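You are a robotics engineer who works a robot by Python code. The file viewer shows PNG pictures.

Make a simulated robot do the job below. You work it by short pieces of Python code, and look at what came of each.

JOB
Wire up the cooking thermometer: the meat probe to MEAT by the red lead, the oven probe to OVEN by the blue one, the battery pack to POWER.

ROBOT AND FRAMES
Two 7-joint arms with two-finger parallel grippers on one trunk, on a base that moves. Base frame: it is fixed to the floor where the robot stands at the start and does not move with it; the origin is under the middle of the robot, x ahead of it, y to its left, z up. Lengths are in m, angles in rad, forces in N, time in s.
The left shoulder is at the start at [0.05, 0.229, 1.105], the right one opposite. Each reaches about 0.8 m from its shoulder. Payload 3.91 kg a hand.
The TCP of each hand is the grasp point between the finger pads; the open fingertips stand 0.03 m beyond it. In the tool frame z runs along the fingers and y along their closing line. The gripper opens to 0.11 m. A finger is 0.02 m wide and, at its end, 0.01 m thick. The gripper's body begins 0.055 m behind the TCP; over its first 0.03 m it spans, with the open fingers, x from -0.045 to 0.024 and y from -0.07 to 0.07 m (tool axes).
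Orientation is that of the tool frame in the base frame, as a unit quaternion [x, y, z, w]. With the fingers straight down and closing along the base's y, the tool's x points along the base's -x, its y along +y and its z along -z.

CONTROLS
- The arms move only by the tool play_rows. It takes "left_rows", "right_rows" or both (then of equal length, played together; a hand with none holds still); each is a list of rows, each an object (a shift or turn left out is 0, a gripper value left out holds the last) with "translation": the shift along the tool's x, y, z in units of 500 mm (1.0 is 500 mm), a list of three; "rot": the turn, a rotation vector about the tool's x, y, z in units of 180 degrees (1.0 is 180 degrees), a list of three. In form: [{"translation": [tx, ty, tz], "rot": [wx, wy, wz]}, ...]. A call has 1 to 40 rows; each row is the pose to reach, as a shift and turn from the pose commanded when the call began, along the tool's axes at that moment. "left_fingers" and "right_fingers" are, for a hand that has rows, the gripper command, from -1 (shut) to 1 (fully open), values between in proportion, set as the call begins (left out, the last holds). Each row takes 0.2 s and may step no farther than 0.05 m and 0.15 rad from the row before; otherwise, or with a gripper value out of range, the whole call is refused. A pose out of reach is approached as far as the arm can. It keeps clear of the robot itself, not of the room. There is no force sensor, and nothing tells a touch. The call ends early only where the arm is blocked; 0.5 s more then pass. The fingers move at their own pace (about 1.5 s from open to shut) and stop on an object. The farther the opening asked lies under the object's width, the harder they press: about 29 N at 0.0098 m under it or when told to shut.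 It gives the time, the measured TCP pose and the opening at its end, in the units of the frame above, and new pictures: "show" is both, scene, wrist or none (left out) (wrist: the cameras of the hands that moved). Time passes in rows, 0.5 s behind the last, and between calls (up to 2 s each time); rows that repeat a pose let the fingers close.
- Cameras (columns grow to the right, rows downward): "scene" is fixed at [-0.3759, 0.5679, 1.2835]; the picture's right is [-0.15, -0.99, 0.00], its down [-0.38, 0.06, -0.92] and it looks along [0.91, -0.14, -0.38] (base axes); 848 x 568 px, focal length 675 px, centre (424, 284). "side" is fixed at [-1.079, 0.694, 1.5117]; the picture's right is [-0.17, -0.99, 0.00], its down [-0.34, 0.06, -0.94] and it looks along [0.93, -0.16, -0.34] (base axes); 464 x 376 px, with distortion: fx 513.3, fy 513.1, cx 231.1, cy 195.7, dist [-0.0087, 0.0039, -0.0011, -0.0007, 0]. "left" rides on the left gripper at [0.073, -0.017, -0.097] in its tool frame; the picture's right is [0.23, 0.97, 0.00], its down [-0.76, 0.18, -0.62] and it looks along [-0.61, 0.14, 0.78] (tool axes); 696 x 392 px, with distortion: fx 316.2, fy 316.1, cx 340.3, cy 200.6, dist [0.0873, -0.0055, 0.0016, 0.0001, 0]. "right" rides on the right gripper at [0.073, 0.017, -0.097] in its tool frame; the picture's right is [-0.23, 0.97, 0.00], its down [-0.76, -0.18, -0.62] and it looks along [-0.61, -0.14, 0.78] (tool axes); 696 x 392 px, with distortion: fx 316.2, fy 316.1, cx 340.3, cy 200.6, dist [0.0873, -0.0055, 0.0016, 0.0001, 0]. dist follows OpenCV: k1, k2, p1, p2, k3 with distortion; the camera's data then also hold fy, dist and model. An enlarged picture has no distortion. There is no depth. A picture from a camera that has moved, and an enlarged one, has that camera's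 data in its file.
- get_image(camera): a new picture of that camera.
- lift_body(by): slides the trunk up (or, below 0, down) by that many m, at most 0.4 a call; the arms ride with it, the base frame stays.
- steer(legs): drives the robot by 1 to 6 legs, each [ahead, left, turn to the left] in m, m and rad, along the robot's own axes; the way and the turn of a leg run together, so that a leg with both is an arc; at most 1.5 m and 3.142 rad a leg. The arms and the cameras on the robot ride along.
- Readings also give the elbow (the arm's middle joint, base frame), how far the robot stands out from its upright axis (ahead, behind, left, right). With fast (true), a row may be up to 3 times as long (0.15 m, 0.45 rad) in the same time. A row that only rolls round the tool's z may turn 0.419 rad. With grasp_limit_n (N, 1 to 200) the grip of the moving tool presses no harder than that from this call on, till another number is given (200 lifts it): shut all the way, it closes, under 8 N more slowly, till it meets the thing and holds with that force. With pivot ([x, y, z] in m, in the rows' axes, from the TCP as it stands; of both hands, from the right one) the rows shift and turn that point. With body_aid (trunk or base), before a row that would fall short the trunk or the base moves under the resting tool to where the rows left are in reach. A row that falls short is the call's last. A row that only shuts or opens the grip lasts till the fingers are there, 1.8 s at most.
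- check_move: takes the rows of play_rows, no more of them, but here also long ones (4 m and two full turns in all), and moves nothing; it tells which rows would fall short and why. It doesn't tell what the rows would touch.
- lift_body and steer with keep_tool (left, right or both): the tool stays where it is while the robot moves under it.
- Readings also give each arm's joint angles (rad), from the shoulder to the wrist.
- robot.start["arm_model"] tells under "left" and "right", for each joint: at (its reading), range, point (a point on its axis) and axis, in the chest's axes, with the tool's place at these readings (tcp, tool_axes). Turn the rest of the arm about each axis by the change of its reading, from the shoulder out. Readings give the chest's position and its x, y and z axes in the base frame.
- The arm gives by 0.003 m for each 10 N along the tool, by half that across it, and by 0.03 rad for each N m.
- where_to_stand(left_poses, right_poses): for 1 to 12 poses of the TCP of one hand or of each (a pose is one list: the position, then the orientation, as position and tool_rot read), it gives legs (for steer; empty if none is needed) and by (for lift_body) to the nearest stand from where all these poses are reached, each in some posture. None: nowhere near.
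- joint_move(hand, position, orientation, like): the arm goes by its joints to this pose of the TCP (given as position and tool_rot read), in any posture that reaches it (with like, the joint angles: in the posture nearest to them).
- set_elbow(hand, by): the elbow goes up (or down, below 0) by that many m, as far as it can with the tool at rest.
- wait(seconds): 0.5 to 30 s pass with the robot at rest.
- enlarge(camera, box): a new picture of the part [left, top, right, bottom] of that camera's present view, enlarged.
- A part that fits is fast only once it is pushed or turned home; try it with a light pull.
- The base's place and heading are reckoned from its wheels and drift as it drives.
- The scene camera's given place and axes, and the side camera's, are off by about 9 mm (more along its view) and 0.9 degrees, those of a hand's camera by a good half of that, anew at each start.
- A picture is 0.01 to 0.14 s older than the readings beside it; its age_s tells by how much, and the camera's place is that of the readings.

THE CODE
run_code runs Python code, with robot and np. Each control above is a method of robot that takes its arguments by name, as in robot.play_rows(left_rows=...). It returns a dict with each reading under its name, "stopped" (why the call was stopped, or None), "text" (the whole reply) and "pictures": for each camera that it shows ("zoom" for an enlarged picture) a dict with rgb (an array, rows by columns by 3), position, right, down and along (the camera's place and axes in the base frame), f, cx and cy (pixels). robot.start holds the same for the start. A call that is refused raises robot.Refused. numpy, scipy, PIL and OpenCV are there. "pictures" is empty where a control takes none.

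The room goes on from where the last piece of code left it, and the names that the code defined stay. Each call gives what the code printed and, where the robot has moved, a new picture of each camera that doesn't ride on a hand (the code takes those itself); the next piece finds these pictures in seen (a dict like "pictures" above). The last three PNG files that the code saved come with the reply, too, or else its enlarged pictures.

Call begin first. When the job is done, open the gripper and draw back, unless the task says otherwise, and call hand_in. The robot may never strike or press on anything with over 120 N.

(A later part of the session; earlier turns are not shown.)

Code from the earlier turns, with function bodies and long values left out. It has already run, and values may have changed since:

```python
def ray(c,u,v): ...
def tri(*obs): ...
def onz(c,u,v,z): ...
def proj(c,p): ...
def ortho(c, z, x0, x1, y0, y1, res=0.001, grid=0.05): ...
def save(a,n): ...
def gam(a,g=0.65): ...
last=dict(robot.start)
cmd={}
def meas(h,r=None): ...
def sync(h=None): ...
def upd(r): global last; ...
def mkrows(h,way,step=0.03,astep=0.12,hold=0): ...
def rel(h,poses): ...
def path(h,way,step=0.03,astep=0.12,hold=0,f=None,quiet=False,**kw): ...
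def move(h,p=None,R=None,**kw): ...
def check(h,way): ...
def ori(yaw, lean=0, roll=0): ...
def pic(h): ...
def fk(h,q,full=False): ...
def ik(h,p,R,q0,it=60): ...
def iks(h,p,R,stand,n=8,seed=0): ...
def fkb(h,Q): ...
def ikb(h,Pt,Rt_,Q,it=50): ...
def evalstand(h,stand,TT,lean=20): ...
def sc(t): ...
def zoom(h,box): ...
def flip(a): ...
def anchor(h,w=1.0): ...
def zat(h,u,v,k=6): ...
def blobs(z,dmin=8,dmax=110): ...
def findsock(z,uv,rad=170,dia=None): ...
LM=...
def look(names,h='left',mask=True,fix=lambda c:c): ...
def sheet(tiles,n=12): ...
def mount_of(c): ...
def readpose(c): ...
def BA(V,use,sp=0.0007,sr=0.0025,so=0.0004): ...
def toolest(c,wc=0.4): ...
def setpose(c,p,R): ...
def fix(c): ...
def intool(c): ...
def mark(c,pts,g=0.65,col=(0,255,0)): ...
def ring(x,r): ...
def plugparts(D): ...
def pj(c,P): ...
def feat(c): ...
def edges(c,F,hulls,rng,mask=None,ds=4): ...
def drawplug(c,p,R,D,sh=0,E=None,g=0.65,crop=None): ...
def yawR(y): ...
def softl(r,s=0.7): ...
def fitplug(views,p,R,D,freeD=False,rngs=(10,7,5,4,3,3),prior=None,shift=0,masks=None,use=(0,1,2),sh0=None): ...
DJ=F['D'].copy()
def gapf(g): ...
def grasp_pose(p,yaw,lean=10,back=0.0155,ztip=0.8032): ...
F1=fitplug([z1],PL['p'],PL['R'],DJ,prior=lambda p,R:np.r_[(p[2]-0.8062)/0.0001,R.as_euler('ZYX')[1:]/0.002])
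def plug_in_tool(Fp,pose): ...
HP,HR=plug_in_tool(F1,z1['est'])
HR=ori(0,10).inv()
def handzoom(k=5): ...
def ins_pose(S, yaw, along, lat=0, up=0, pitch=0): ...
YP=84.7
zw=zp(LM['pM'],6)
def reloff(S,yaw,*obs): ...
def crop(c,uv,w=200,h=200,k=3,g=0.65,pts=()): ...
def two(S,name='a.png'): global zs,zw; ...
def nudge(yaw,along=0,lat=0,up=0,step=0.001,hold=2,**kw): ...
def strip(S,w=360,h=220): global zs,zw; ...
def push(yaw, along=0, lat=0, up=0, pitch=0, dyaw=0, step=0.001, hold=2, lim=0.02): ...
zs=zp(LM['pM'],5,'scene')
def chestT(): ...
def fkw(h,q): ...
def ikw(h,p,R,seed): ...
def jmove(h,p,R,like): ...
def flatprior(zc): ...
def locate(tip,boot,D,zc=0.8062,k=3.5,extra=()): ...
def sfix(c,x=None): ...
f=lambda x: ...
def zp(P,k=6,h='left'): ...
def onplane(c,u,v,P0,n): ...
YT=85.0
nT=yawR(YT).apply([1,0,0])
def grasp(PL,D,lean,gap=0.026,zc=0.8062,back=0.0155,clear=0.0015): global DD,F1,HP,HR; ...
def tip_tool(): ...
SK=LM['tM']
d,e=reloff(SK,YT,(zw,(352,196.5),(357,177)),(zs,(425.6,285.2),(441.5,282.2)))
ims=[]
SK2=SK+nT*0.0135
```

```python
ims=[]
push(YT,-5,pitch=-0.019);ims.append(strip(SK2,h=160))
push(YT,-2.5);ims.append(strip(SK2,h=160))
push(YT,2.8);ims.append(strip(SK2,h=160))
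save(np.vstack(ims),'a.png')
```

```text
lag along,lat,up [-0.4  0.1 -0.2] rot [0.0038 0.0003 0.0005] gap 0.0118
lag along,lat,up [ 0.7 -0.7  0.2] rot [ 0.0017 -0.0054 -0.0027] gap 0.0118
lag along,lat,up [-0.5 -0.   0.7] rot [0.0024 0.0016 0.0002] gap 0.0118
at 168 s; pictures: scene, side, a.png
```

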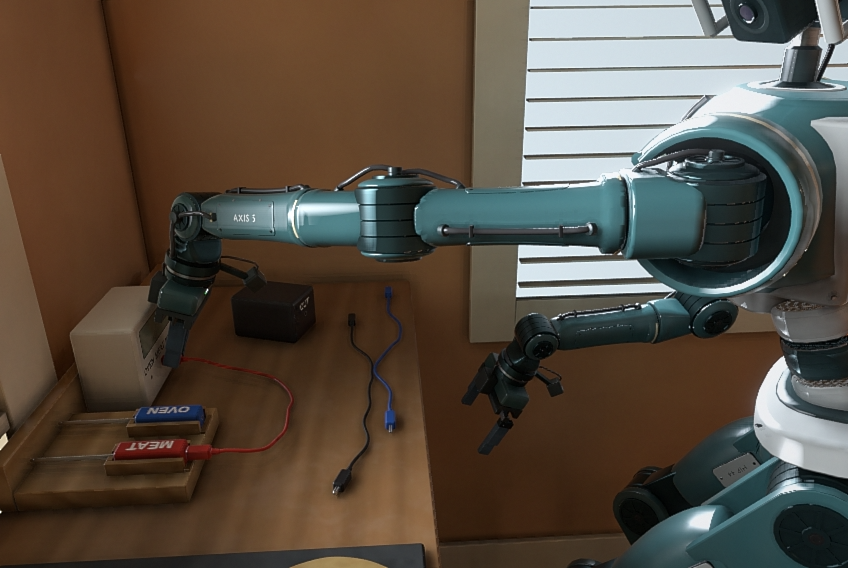

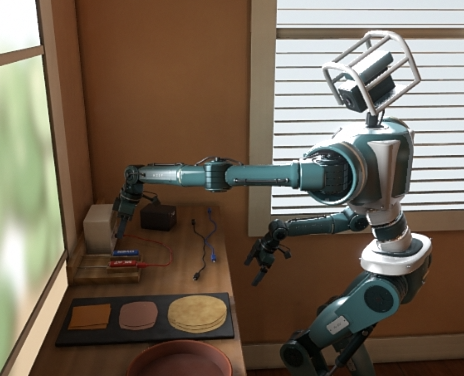

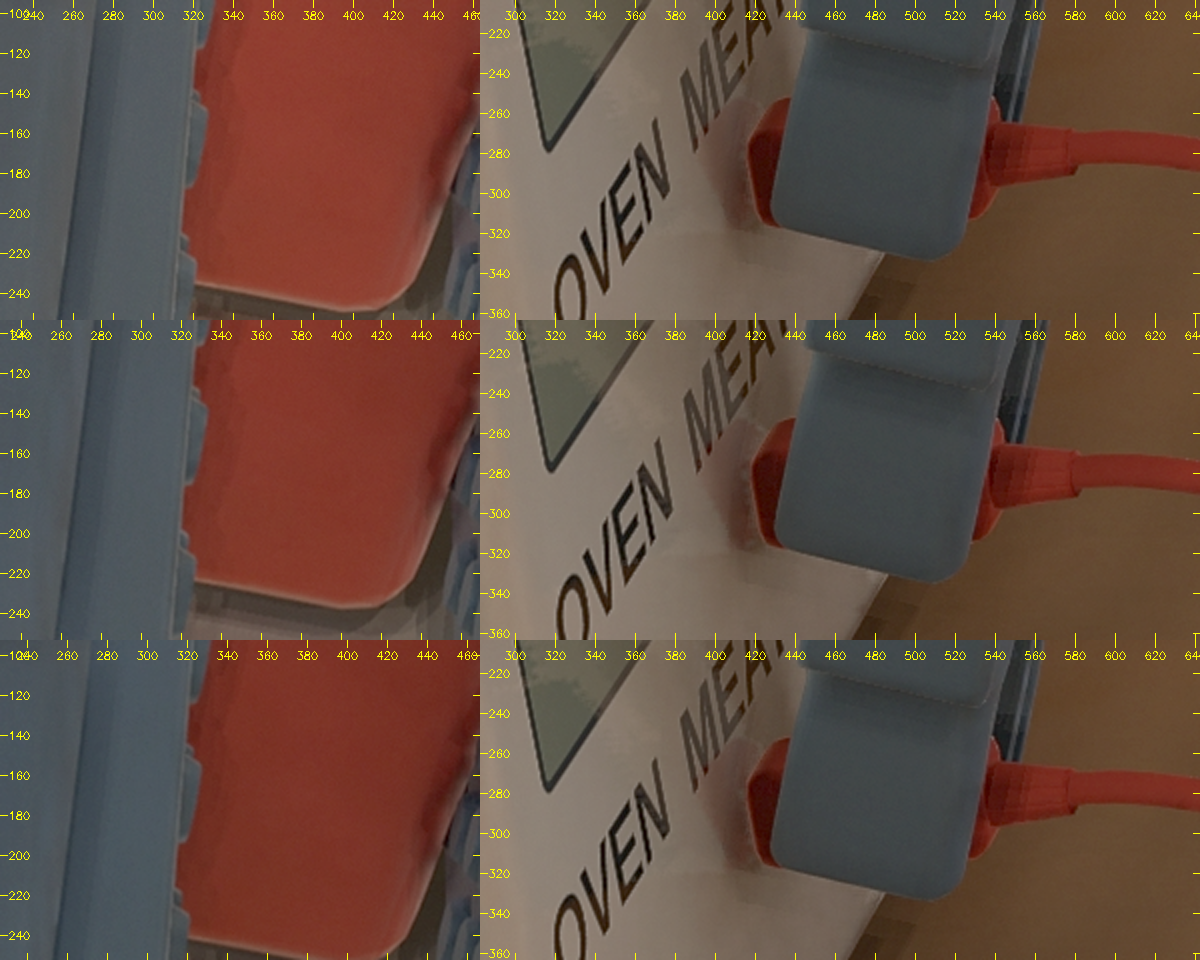

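```python
def release(yaw,gap=0.026):
    move('left',f=gapf(gap),hold=5,quiet=True)
    move('left',cmd['left'][0]+cmd['left'][1].apply([0,0,-0.05])+yawR(yaw).apply([-0.005,0,0]),step=0.01)
release(YT)
move('left',(0.46,0.72,0.93),ori(85,20),f=1,hold=5)
for k in('tO','tM','tP'): LM[k]=LM[k]+nT*0.014
c=look(['tO','tP','pO'],fix=fix);cf=fix(c)
for k,o in c['obs'].items():
    u=(o[0]*cf['f']+cf['cx'],o[1]*cf['f']+cf['cy']);c2={a:b for a,b in cf.items() if a not in('dist','fy')}
    P=onz(c2,*u,0.8357);print(k,P,LM[k])
save(gam(c['rgb']),'a.png')
move('left',(0.45,0.55,1.08),ori(85,-12),hold=2);print(last['left_joint angles'])
c=fix(pic('left'));save(gam(ortho(c,0.804,0.15,0.8,0.40,0.85,res=0.0007,grid=0.05)),'b.png')
save(gam(ortho(sfix(pic('scene')),0.804,0.15,0.8,0.40,0.85,res=0.0007,grid=0.05)),'c.png')
```

```text
left at [0.4726 0.7644 0.9099] err [-0.3477  1.0818  1.4192] rot [-0.0001  0.0011  0.    ] gap 0.026 elbow [0.2488, 0.5036, 1.1218]
left at [0.459  0.7208 0.9299] err [-1.   0.8 -0.1] rot [-0.0007 -0.0028 -0.0023] gap 0.1101 elbow [0.1931, 0.507, 1.1434]
tO [0.4316 0.8125 0.8357] [0.4317 0.812  0.8358]
tP [0.5236 0.8044 0.8357] [0.5235 0.804  0.8357]
pO [0.3219 0.7312 0.8357] [0.3218 0.7306 0.8357]
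left at [0.4517 0.5497 1.0809] err [ 1.7 -0.3  0.9] rot [ 0.0026  0.0049 -0.0001] gap 0.1101 elbow [0.1764, 0.4974, 1.189]
[1.965, 0.843, -1.67, 1.365, 1.993, -1.885, 1.286]
at 175 s; pictures: scene, side, a.png, b.png, c.png
```

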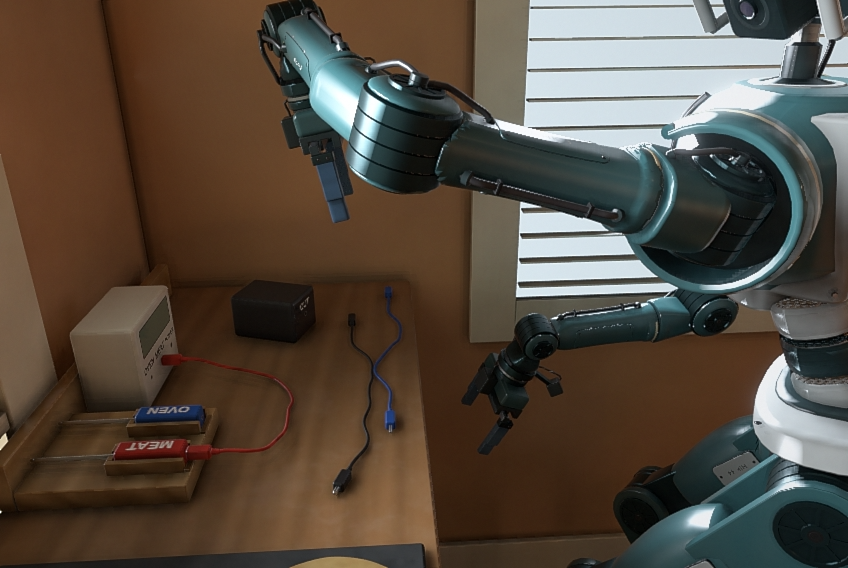

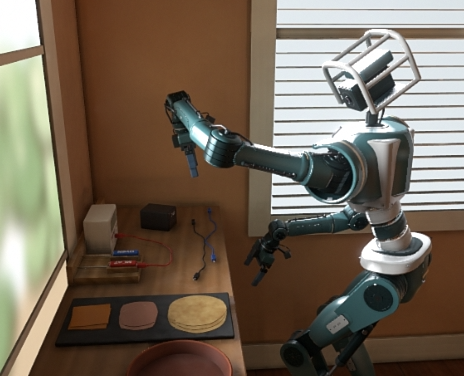

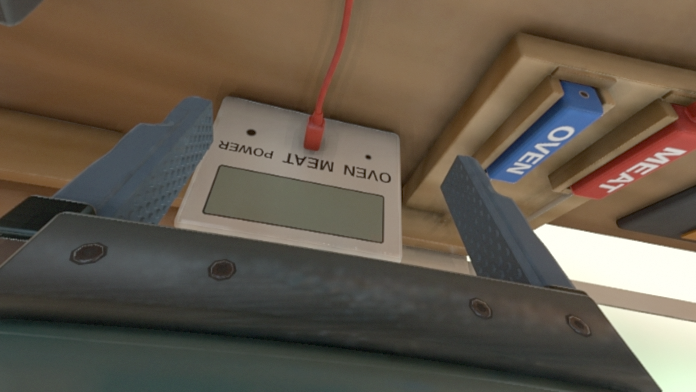

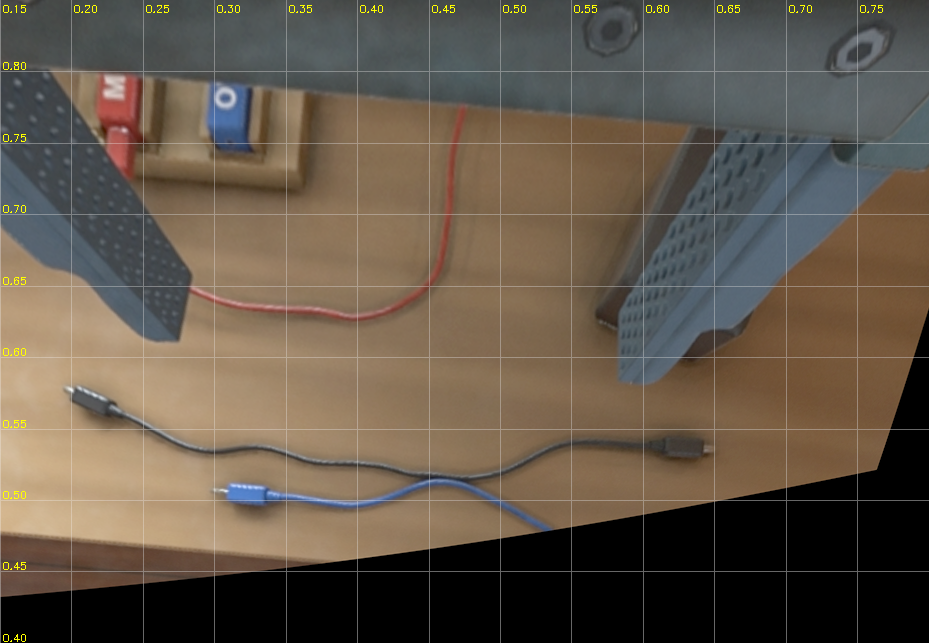

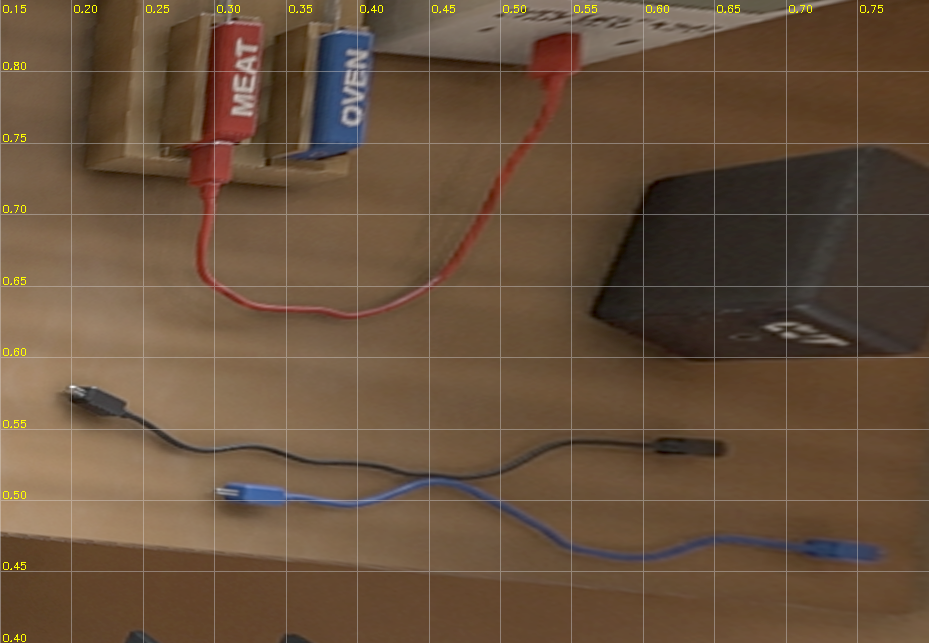

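```python
for k,P in (('tO',(0.4316,0.8123,0.8357)),('tP',(0.5236,0.8042,0.8357)),('pO',(0.3219,0.7309,0.8357))): LM[k]=np.array(P)
for lean in (0,5,10):
  for yw in (175.3,170):
    gp,gR=grasp_pose(np.array([0.312,0.506,0.8062]),yw,lean)
    print(lean,yw,*ikw('left',gp,gR,[1.2,1.2,-1.4,1.8,1.3,-1.5,2.7]))
move('left',(0.335,0.51,0.90),ori(150,10),hold=2);print(last['left_joint angles'])
PL=locate((0.298,0.507),(0.347,0.503),DJ);save(drawplug(PL['z'],PL['p'],PL['R'],DJ),'a.png')
gp,gR=grasp_pose(PL['p'],PL['yaw'],10)
check('left',[(gp+[0,0,0.025],gR),(gp,gR)])
```

```text
0 175.3 [ 0.9446  1.3441 -1.1568  2.068   1.3583 -1.4604  2.9777] 0.024318701379520746
0 170 [ 1.0275  1.3526 -1.2514  2.0733  1.3684 -1.44    2.8936] 0.10840002368210122
5 175.3 [ 0.9612  1.2759 -1.1568  2.0407  1.3305 -1.5796  3.002 ] -1.0
5 170 [ 1.0558  1.2886 -1.269   2.0525  1.3389 -1.5485  2.9333] 0.06870871945442447
10 175.3 [ 1.0398  1.2169 -1.2375  2.0081  1.321  -1.6676  3.002 ] -1.0
10 170 [ 1.1157  1.228  -1.3313  2.0263  1.3223 -1.6378  2.9703] 0.03163484907913494
left at [0.3369 0.5107 0.9014] err [1.9 0.7 1.4] rot [ 0.0004 -0.0025  0.0013] gap 0.1101 elbow [0.0674, 0.4835, 1.129]
[1.871, 1.241, -1.967, 2.077, 1.517, -1.58, 2.651]
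plug [0.3094 0.5051 0.8062] 174.78208996539738 0.4920251671317146 155
every row is in reach
at 178 s; pictures: scene, side, a.png
```

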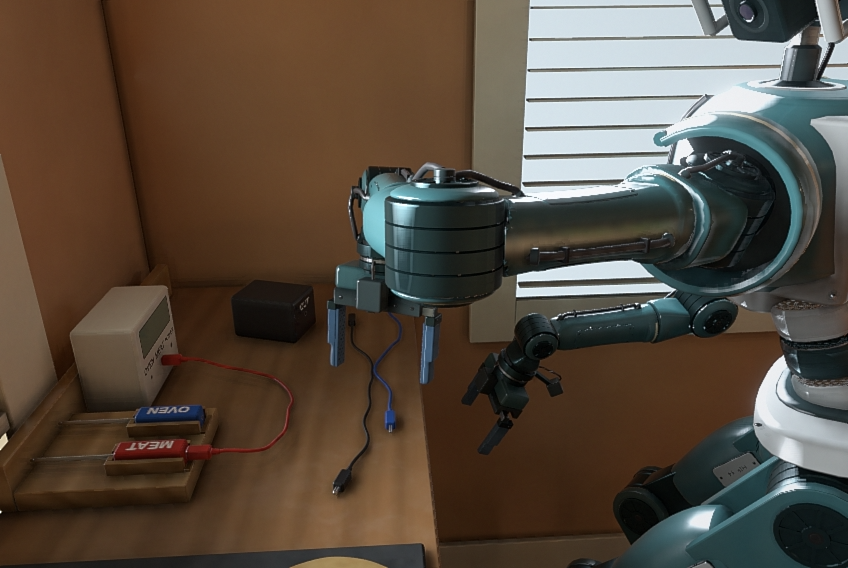

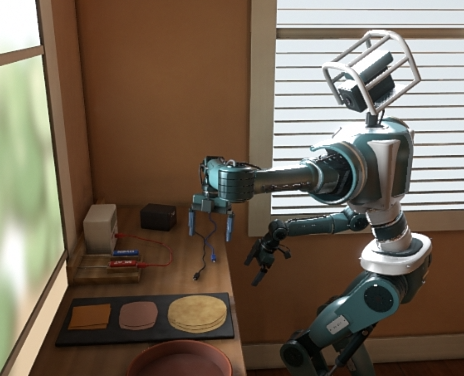

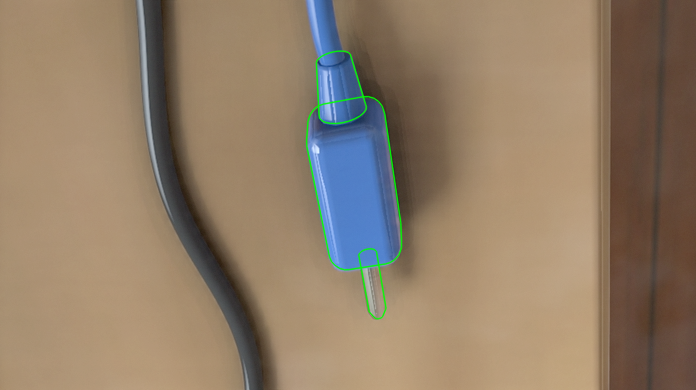

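```python
def grasp(PL,D,lean,gap=0.026,zc=0.8062,back=0.0155,clear=0.0015,dyaw=0):
    global HP,HR,DD,F1
    DD=D
    ztip=0.7997+clear+0.01*np.sin(np.radians(lean))
    t=PL['p']+yawR(PL['yaw']).apply([-back,0,0]);t[2]=ztip;gR=ori(PL['yaw']+dyaw,lean);gp=t-gR.apply([0,0,0.03])
    move('left',gp+[0,0,0.025],gR,f=gapf(gap),hold=5)
    move('left',gp,gR,step=0.008,hold=3);print(last['left_joint angles'])
    z1=zp(PL['p']+PL['R'].apply([-0.01,0,0]),3.2)
    F1=fitplug([z1],PL['p'],PL['R'],D,prior=flatprior(zc),rngs=(8,5,4,3))
    HP,_=plug_in_tool(F1,z1['est']);print('pre-close in tool',HP,F1['R'].as_euler('ZYX',degrees=True),F1['rms'])
    HP[1]=0.0003;HR=ori(0,lean).inv()
    im1=drawplug(z1,F1['p'],F1['R'],D)[:,150:550]
    move('left',f=-1,hold=6)
    h0=handzoom(4.5);move('left',gp+[0,0,0.02],step=0.008,hold=1);h1=handzoom(4.5)
    ims=[im1]+[drawplug(intool(h),HP,HR,D)[:,170:520] for h in (h0,h1)];hh=min(i.shape[0] for i in ims)
    save(np.hstack([i[:hh] for i in ims]),'a.png')
grasp(PL,DJ,8,dyaw=-4)
```

```text
left at [0.3302 0.504  0.8575] err [1.2231 0.9899 0.2002] rot [0.0009 0.0009 0.0002] gap 0.0256 elbow [0.0643, 0.4832, 1.1219]
left at [0.3292 0.5034 0.8324] err [0.2231 0.3899 0.1002] rot [ 0.0007  0.0009 -0.0018] gap 0.0256 elbow [0.0711, 0.4833, 1.1146]
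[1.709, 1.237, -2.021, 2.035, 1.443, -1.401, 3.002]
pre-close in tool [-0.0154  0.0016  0.0284] [174.5991  -0.0038  -0.0016] 0.3805354267308019
left at [0.3292 0.5034 0.8326] err [0.2231 0.3899 0.3002] rot [ 0.0007  0.0009 -0.0018] gap 0.012 elbow [0.0711, 0.4833, 1.1146]
left at [0.3286 0.5023 0.8526] err [-0.3769 -0.7101  0.3002] rot [ 0.0007  0.0009 -0.0018] gap 0.012 elbow [0.0656, 0.4806, 1.1199]
at 184 s; pictures: scene, side, a.png
```

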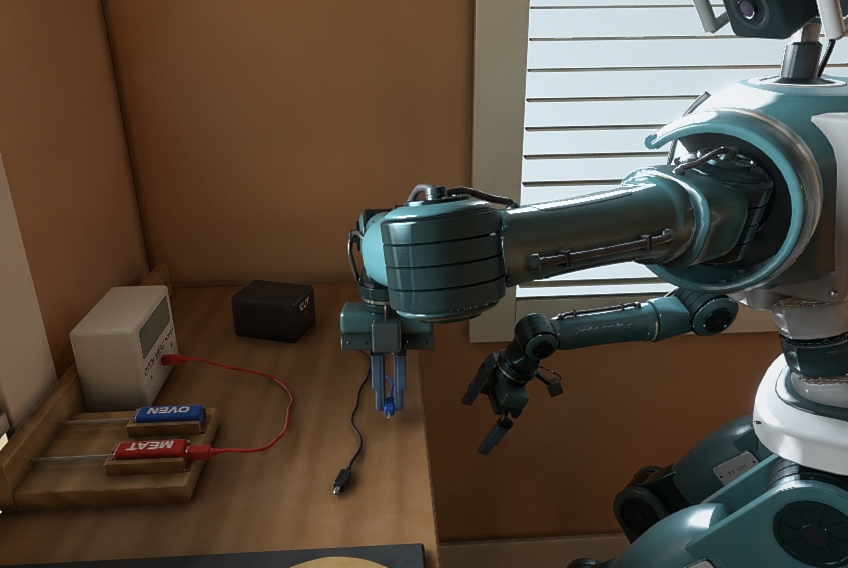

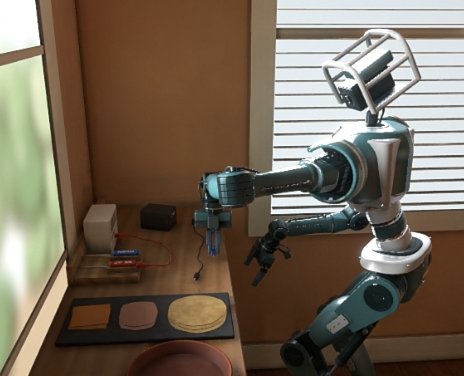

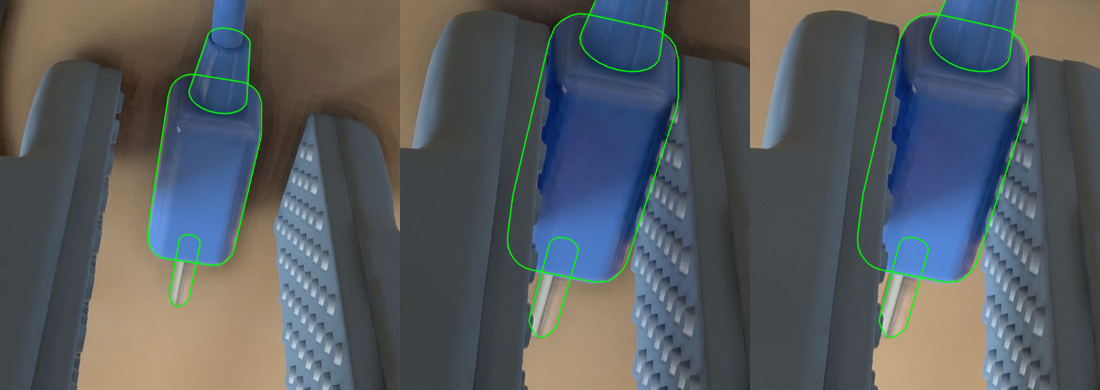

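```python
path('left',[((0.315,0.505,0.92),ori(165,8)),((0.26,0.52,0.98),ori(155,8)),((0.255,0.585,0.98),ori(120,8))],step=0.012,astep=0.08,hold=1)
save(gam(pic('scene')['rgb']),'c.png')
SK=LM['pO']
path('left',[((0.30,0.655,0.93),ori(90,8)),ins_pose(SK,YP,-0.03,0,0.006)],step=0.012,astep=0.08)
move('left',*ins_pose(SK,YP,-0.008,-0.002,0),step=0.005,hold=3);print(last['left_joint angles'])
two(SK,'a.png')
```

```text
left at [0.2551 0.5859 0.9813] err [0.1 0.9 1.3] rot [-0.0012 -0.0026 -0.0004] gap 0.012 elbow [-0.0023, 0.4409, 1.1161]
left at [0.318  0.6688 0.8683] err [1.6149 0.5964 0.5909] rot [-0.005   0.0023  0.0019] gap 0.012 elbow [0.0699, 0.4825, 1.1118]
left at [0.3201 0.6906 0.8617] err [-0.3087  0.6752 -0.0091] rot [-0.0034  0.0036  0.0034] gap 0.012 elbow [0.0832, 0.4902, 1.1101]
[1.616, 1.199, -1.822, 1.426, 1.504, -1.286, 0.939]
pred wrist [[348.7, 195.0], [341.6, 132.3]] scene [[423.3, 282.9], [464.6, 275.9]]
found [351.1101 191.0642  50.1897  34.8984  43.5   ] None
at 194 s; pictures: scene, side, c.png, a.png
```

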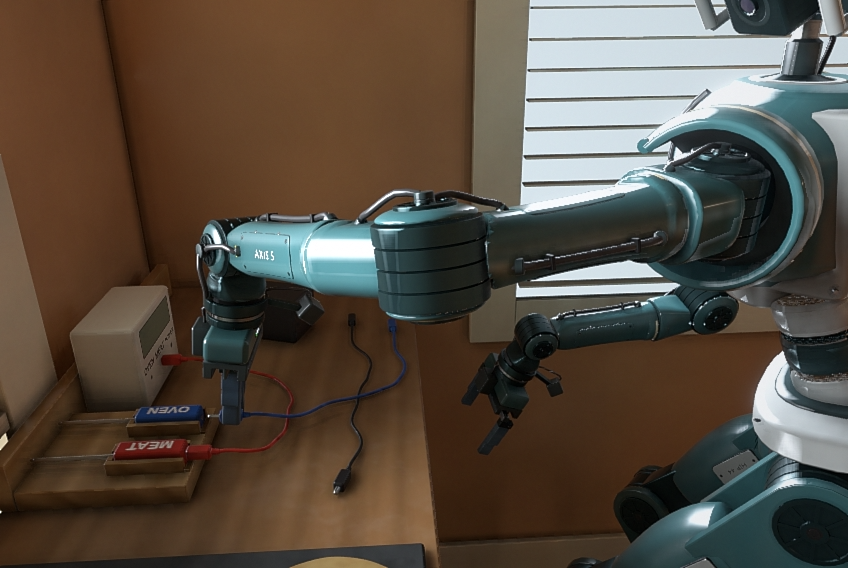

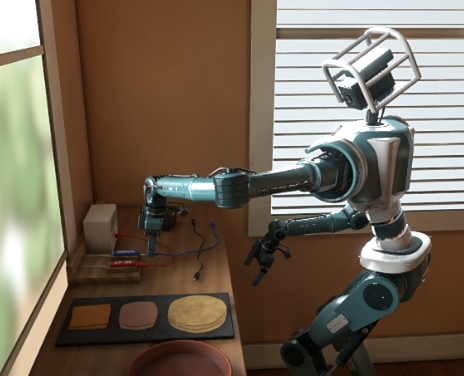

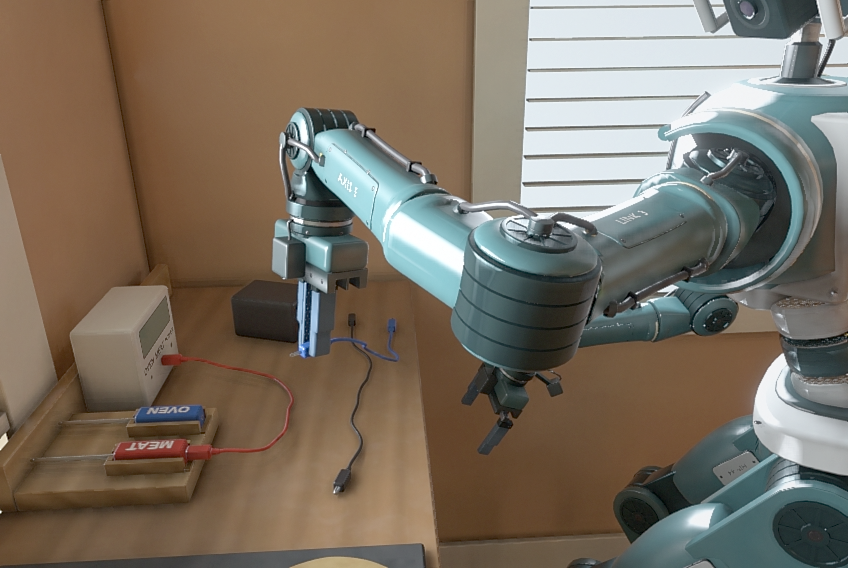

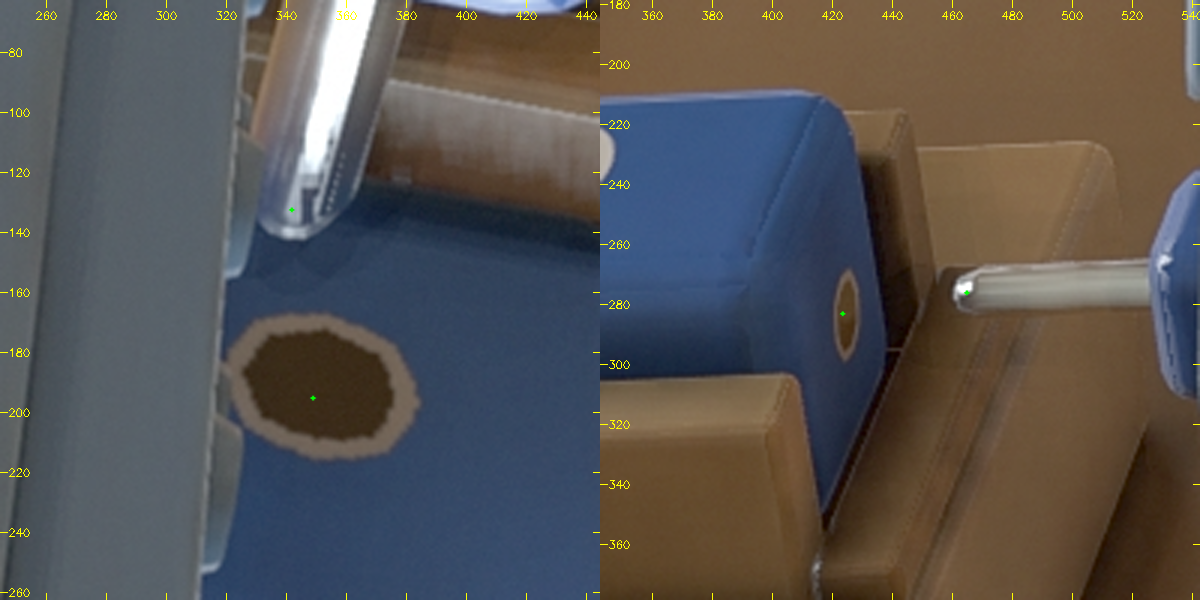

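```python
d,e=reloff(SK,YP,(zw,(351.1,191.1),(343.5,134)),(zs,(424.7,283.3),(461,275.7)));print(d,e)
push(YP,-d[0]-2.5,-d[1],-d[2],step=0.002,hold=3)
two(SK,'a.png')
```

```text
[-6.8315 -2.1068 -0.0677] [-0.0689  0.1587  0.1274  0.1244]
lag along,lat,up [ 0.1 -1.1  0. ] rot [0.0032 0.0037 0.0034] gap 0.012
pred wrist [[349.1, 195.5], [353.6, 168.3]] scene [[423.3, 282.9], [441.4, 281.4]]
found [343.4497 202.619   23.2065  10.6212  20.    ] None
at 195 s; pictures: scene, side, a.png
```

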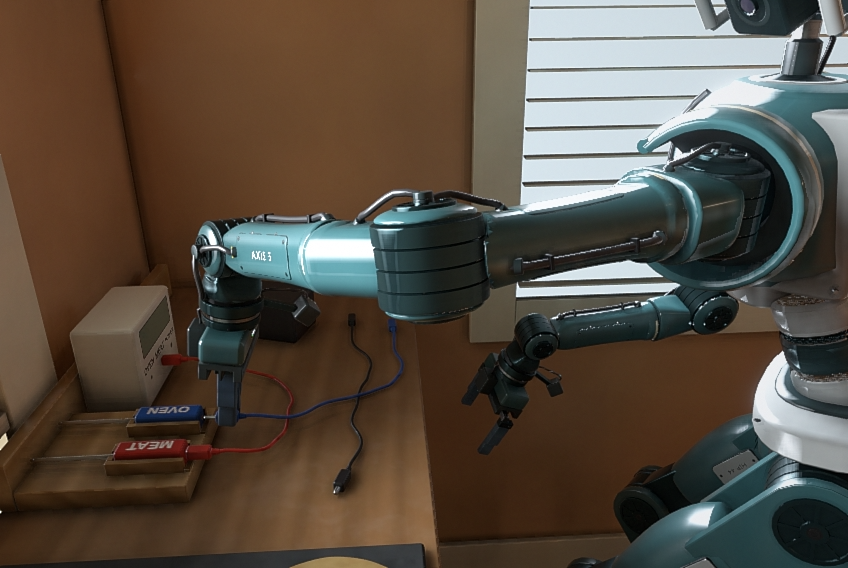

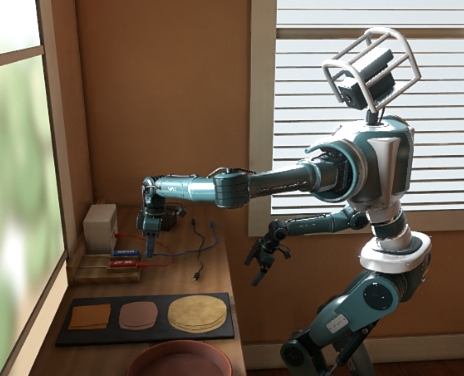

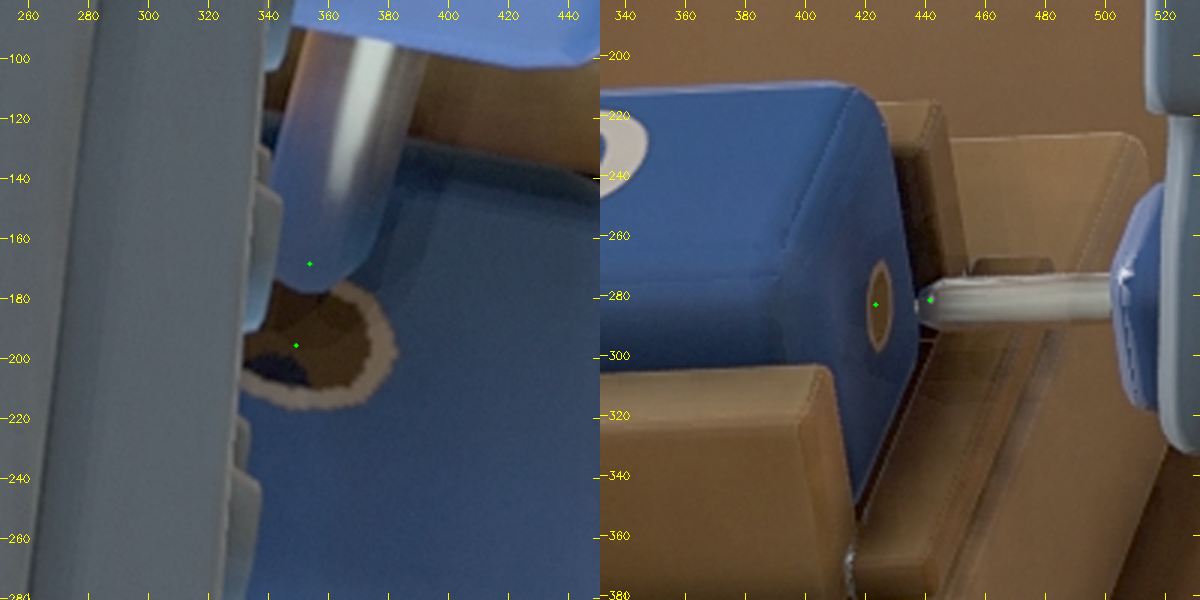

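```python
d,e=reloff(SK,YP,(zw,(350.5,193),(355.5,170)),(zs,(424.7,283.3),(438,282.5)));print(d,e)
push(YP,1,-d[1],-d[2])
ims=[]
for s,pt in ((5,0),(6,0),(4,0.006)):
    push(YP,s,pitch=pt);ims.append(strip(SK,h=180))
save(np.vstack(ims),'a.png')
```

```text
[-2.6848 -0.1308 -0.136 ] [-0.0526  0.1223  0.096   0.0935]
lag along,lat,up [-0.1 -1.6 -0.4] rot [0.0032 0.0037 0.0034] gap 0.012
lag along,lat,up [-1.  -0.3 -0.2] rot [0.0033 0.0038 0.002 ] gap 0.012
lag along,lat,up [-0.2 -0.4  0.4] rot [0.0004 0.0065 0.0018] gap 0.012
lag along,lat,up [-3.2 -0.3  0.2] rot [0.0018 0.0112 0.0019] gap 0.012
at 201 s; pictures: scene, side, a.png
```

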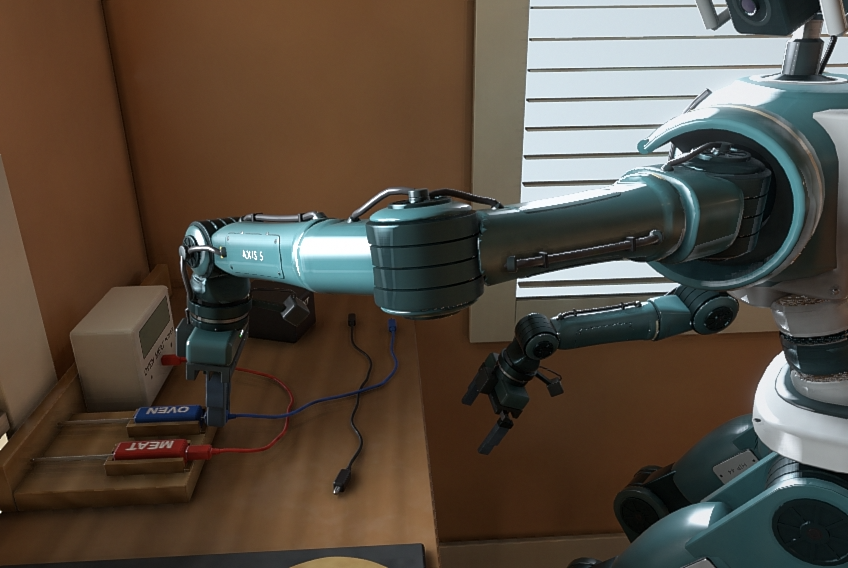

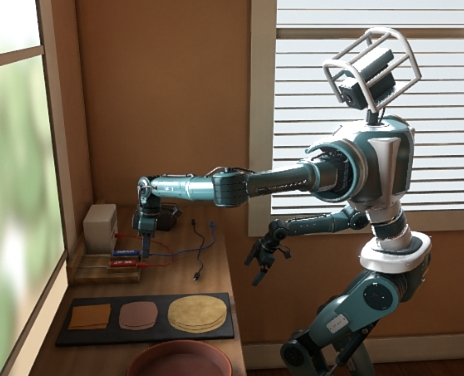

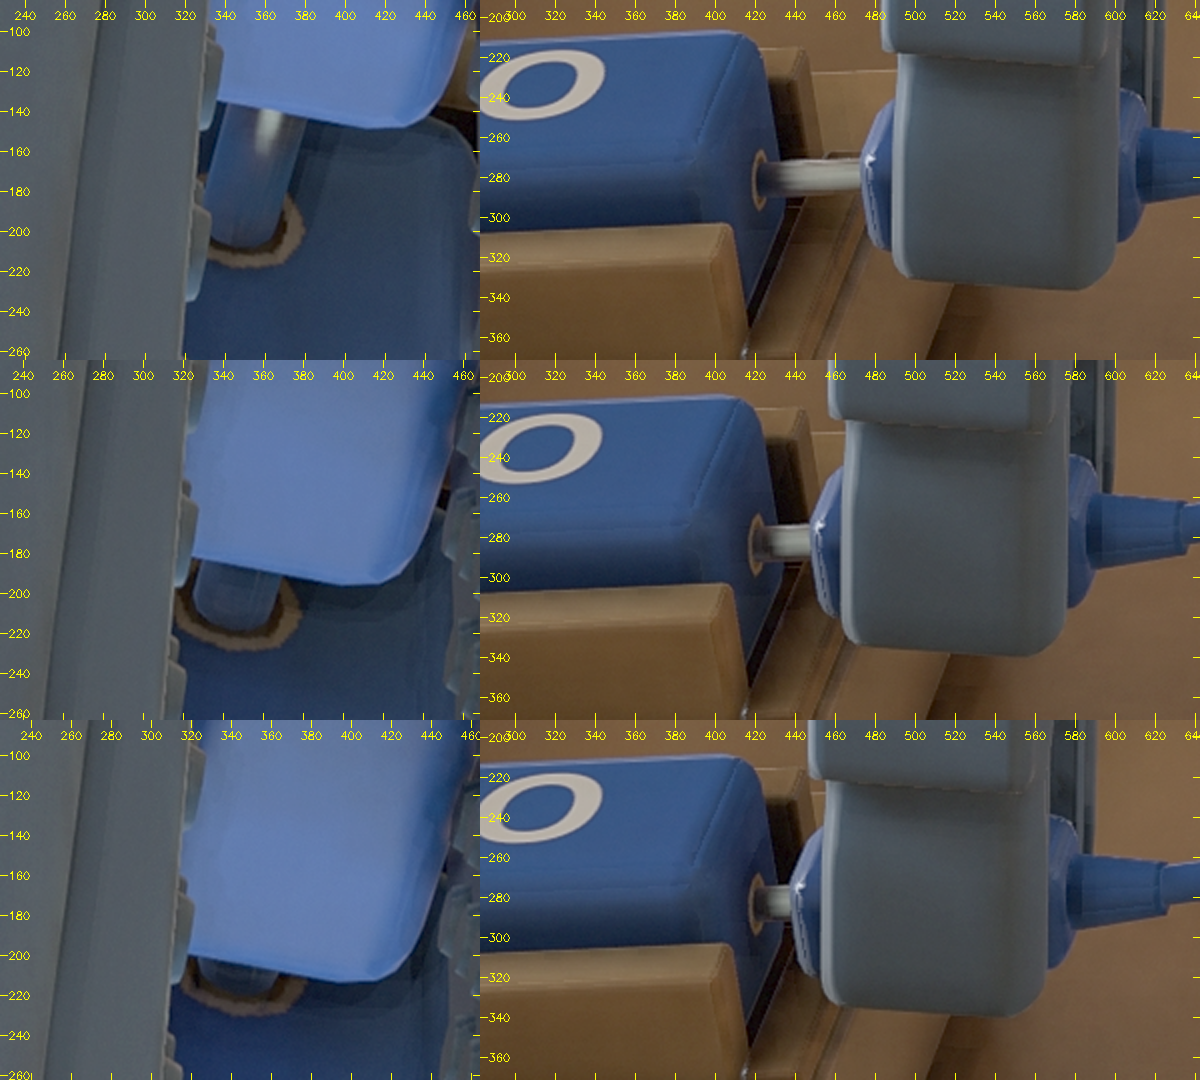

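```python
ims=[]
for s,pt in ((2.5,0.010),(2.5,0.005),(2.2,0.003)):
    push(YP,s,pitch=pt);ims.append(strip(SK,h=180))
save(np.vstack(ims),'a.png')
```

```text
lag along,lat,up [-2.3 -0.3  0.2] rot [0.0035 0.0084 0.0062] gap 0.012
lag along,lat,up [-3.4 -0.5  0.2] rot [ 0.0071  0.0108 -0.002 ] gap 0.012
lag along,lat,up [-5.1 -0.5  0.5] rot [0.008  0.0209 0.001 ] gap 0.012
at 204 s; pictures: scene, side, a.png
```

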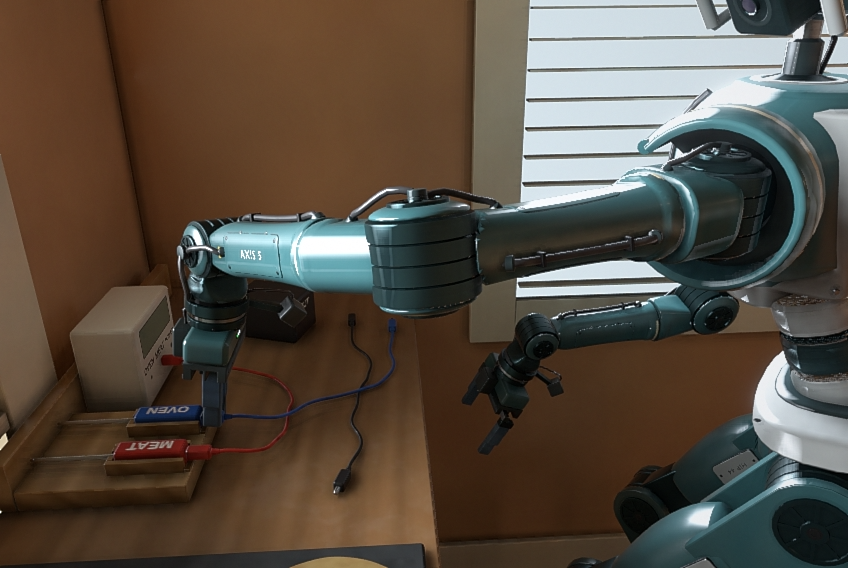

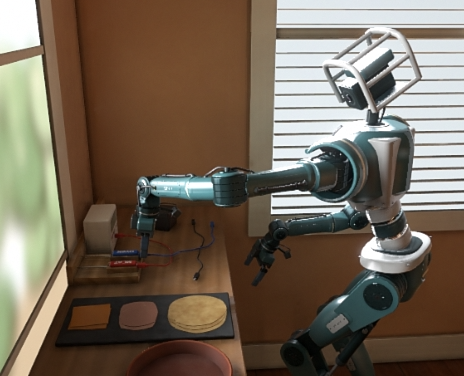

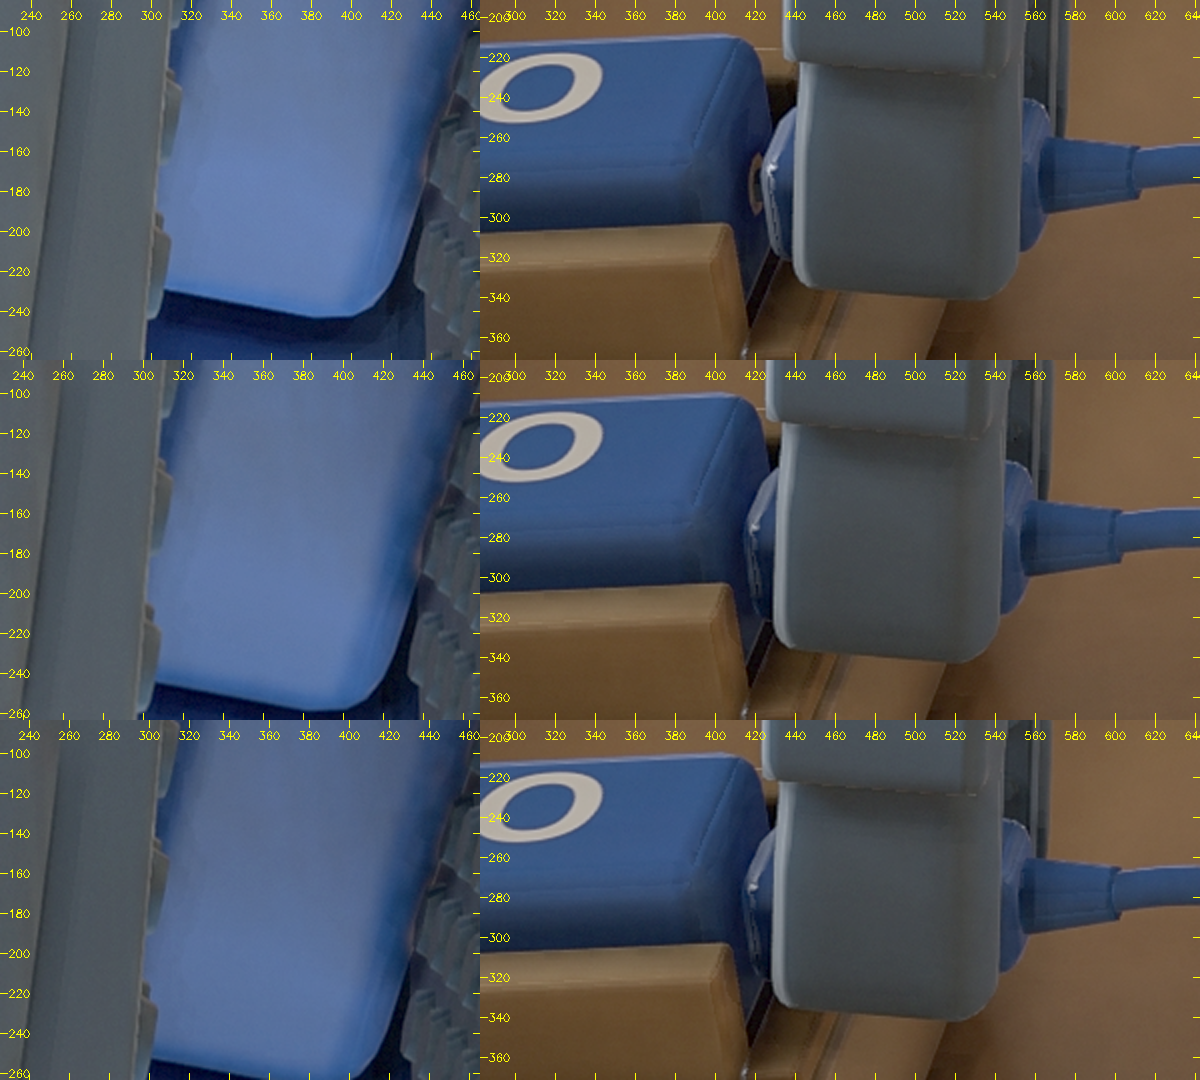

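```python
ims=[]
push(YP,-5,pitch=-0.021);ims.append(strip(SK,h=160))
push(YP,-2.2);ims.append(strip(SK,h=160))
push(YP,1.6);ims.append(strip(SK,h=160))
save(np.vstack(ims),'a.png')
```

```text
lag along,lat,up [-0.5 -0.4  0.4] rot [0.0019 0.0052 0.0033] gap 0.012
lag along,lat,up [ 1.5 -0.8 -1. ] rot [-0.002   0.0008  0.0002] gap 0.012
lag along,lat,up [ 0.6 -0.9 -0.1] rot [-0.0006  0.0023  0.0003] gap 0.012
at 208 s; pictures: scene, side, a.png
```

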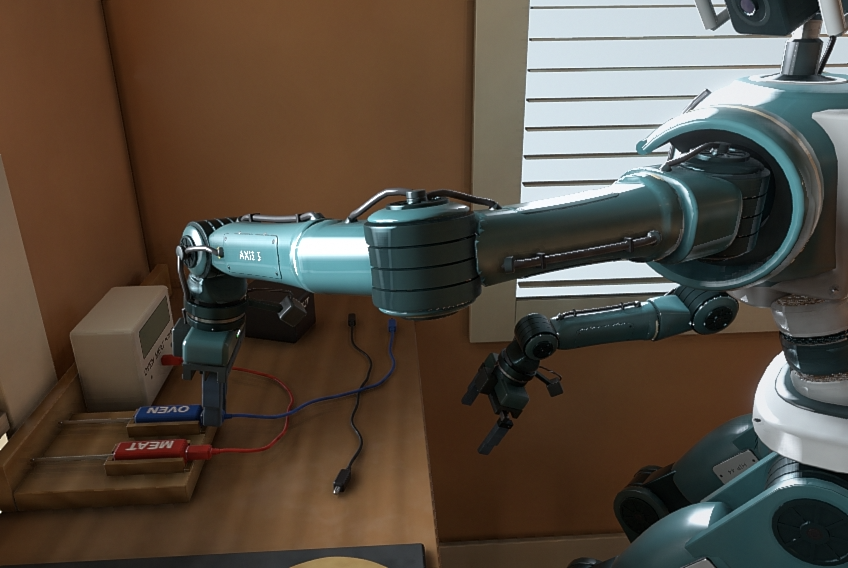

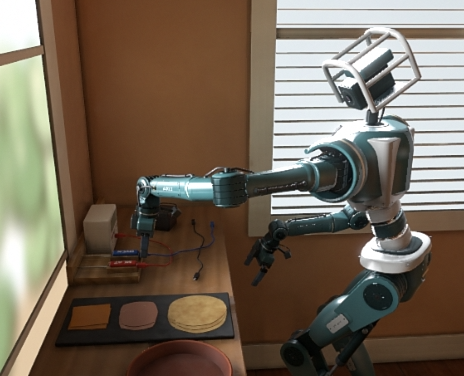

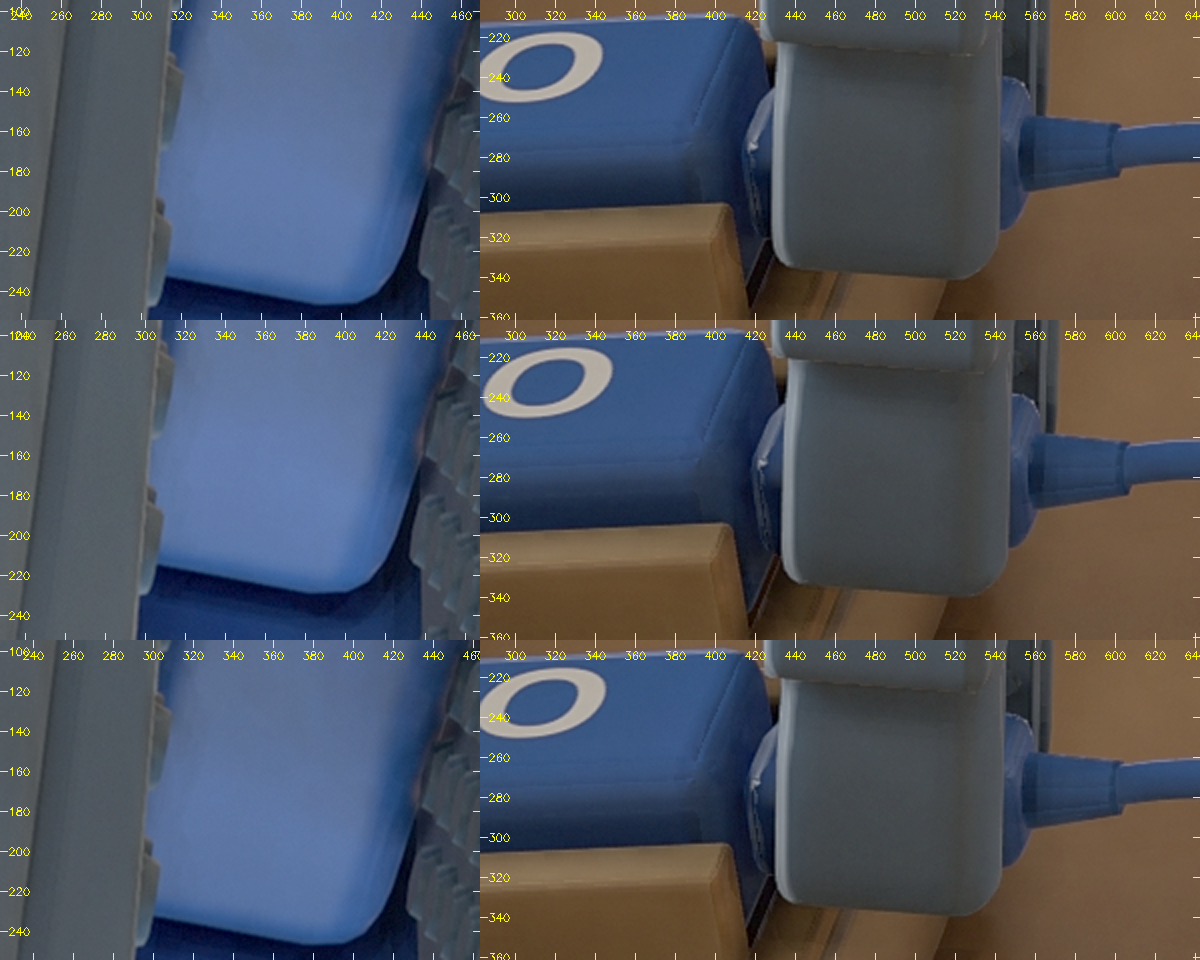

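```python
release(YP)
path('left',[((0.40,0.60,0.97),ori(60,8)),((0.585,0.475,0.90),ori(-5,8))],f=gapf(0.08),hold=3);print(last['left_joint angles'])
c=fix(pic('left'));save(gam(c['rgb']),'a.png')
save(gam(ortho(c,0.8062,0.50,0.72,0.42,0.58,res=0.0003,grid=0.02)),'b.png')
```

```text
left at [0.3189 0.7013 0.9118] err [-0.1809  1.4638  0.4526] rot [-0.0025 -0.0005  0.0017] gap 0.026 elbow [0.079, 0.4864, 1.1171]
left at [0.5856 0.4739 0.8973] err [ 0.6 -1.1 -2.7] rot [-0.0018 -0.0026 -0.0031] gap 0.0801 elbow [0.2597, 0.4984, 1.1203]
[1.634, 0.613, -1.728, 1.552, 1.618, -1.311, 0.054]
at 215 s; pictures: scene, side, a.png, b.png
```

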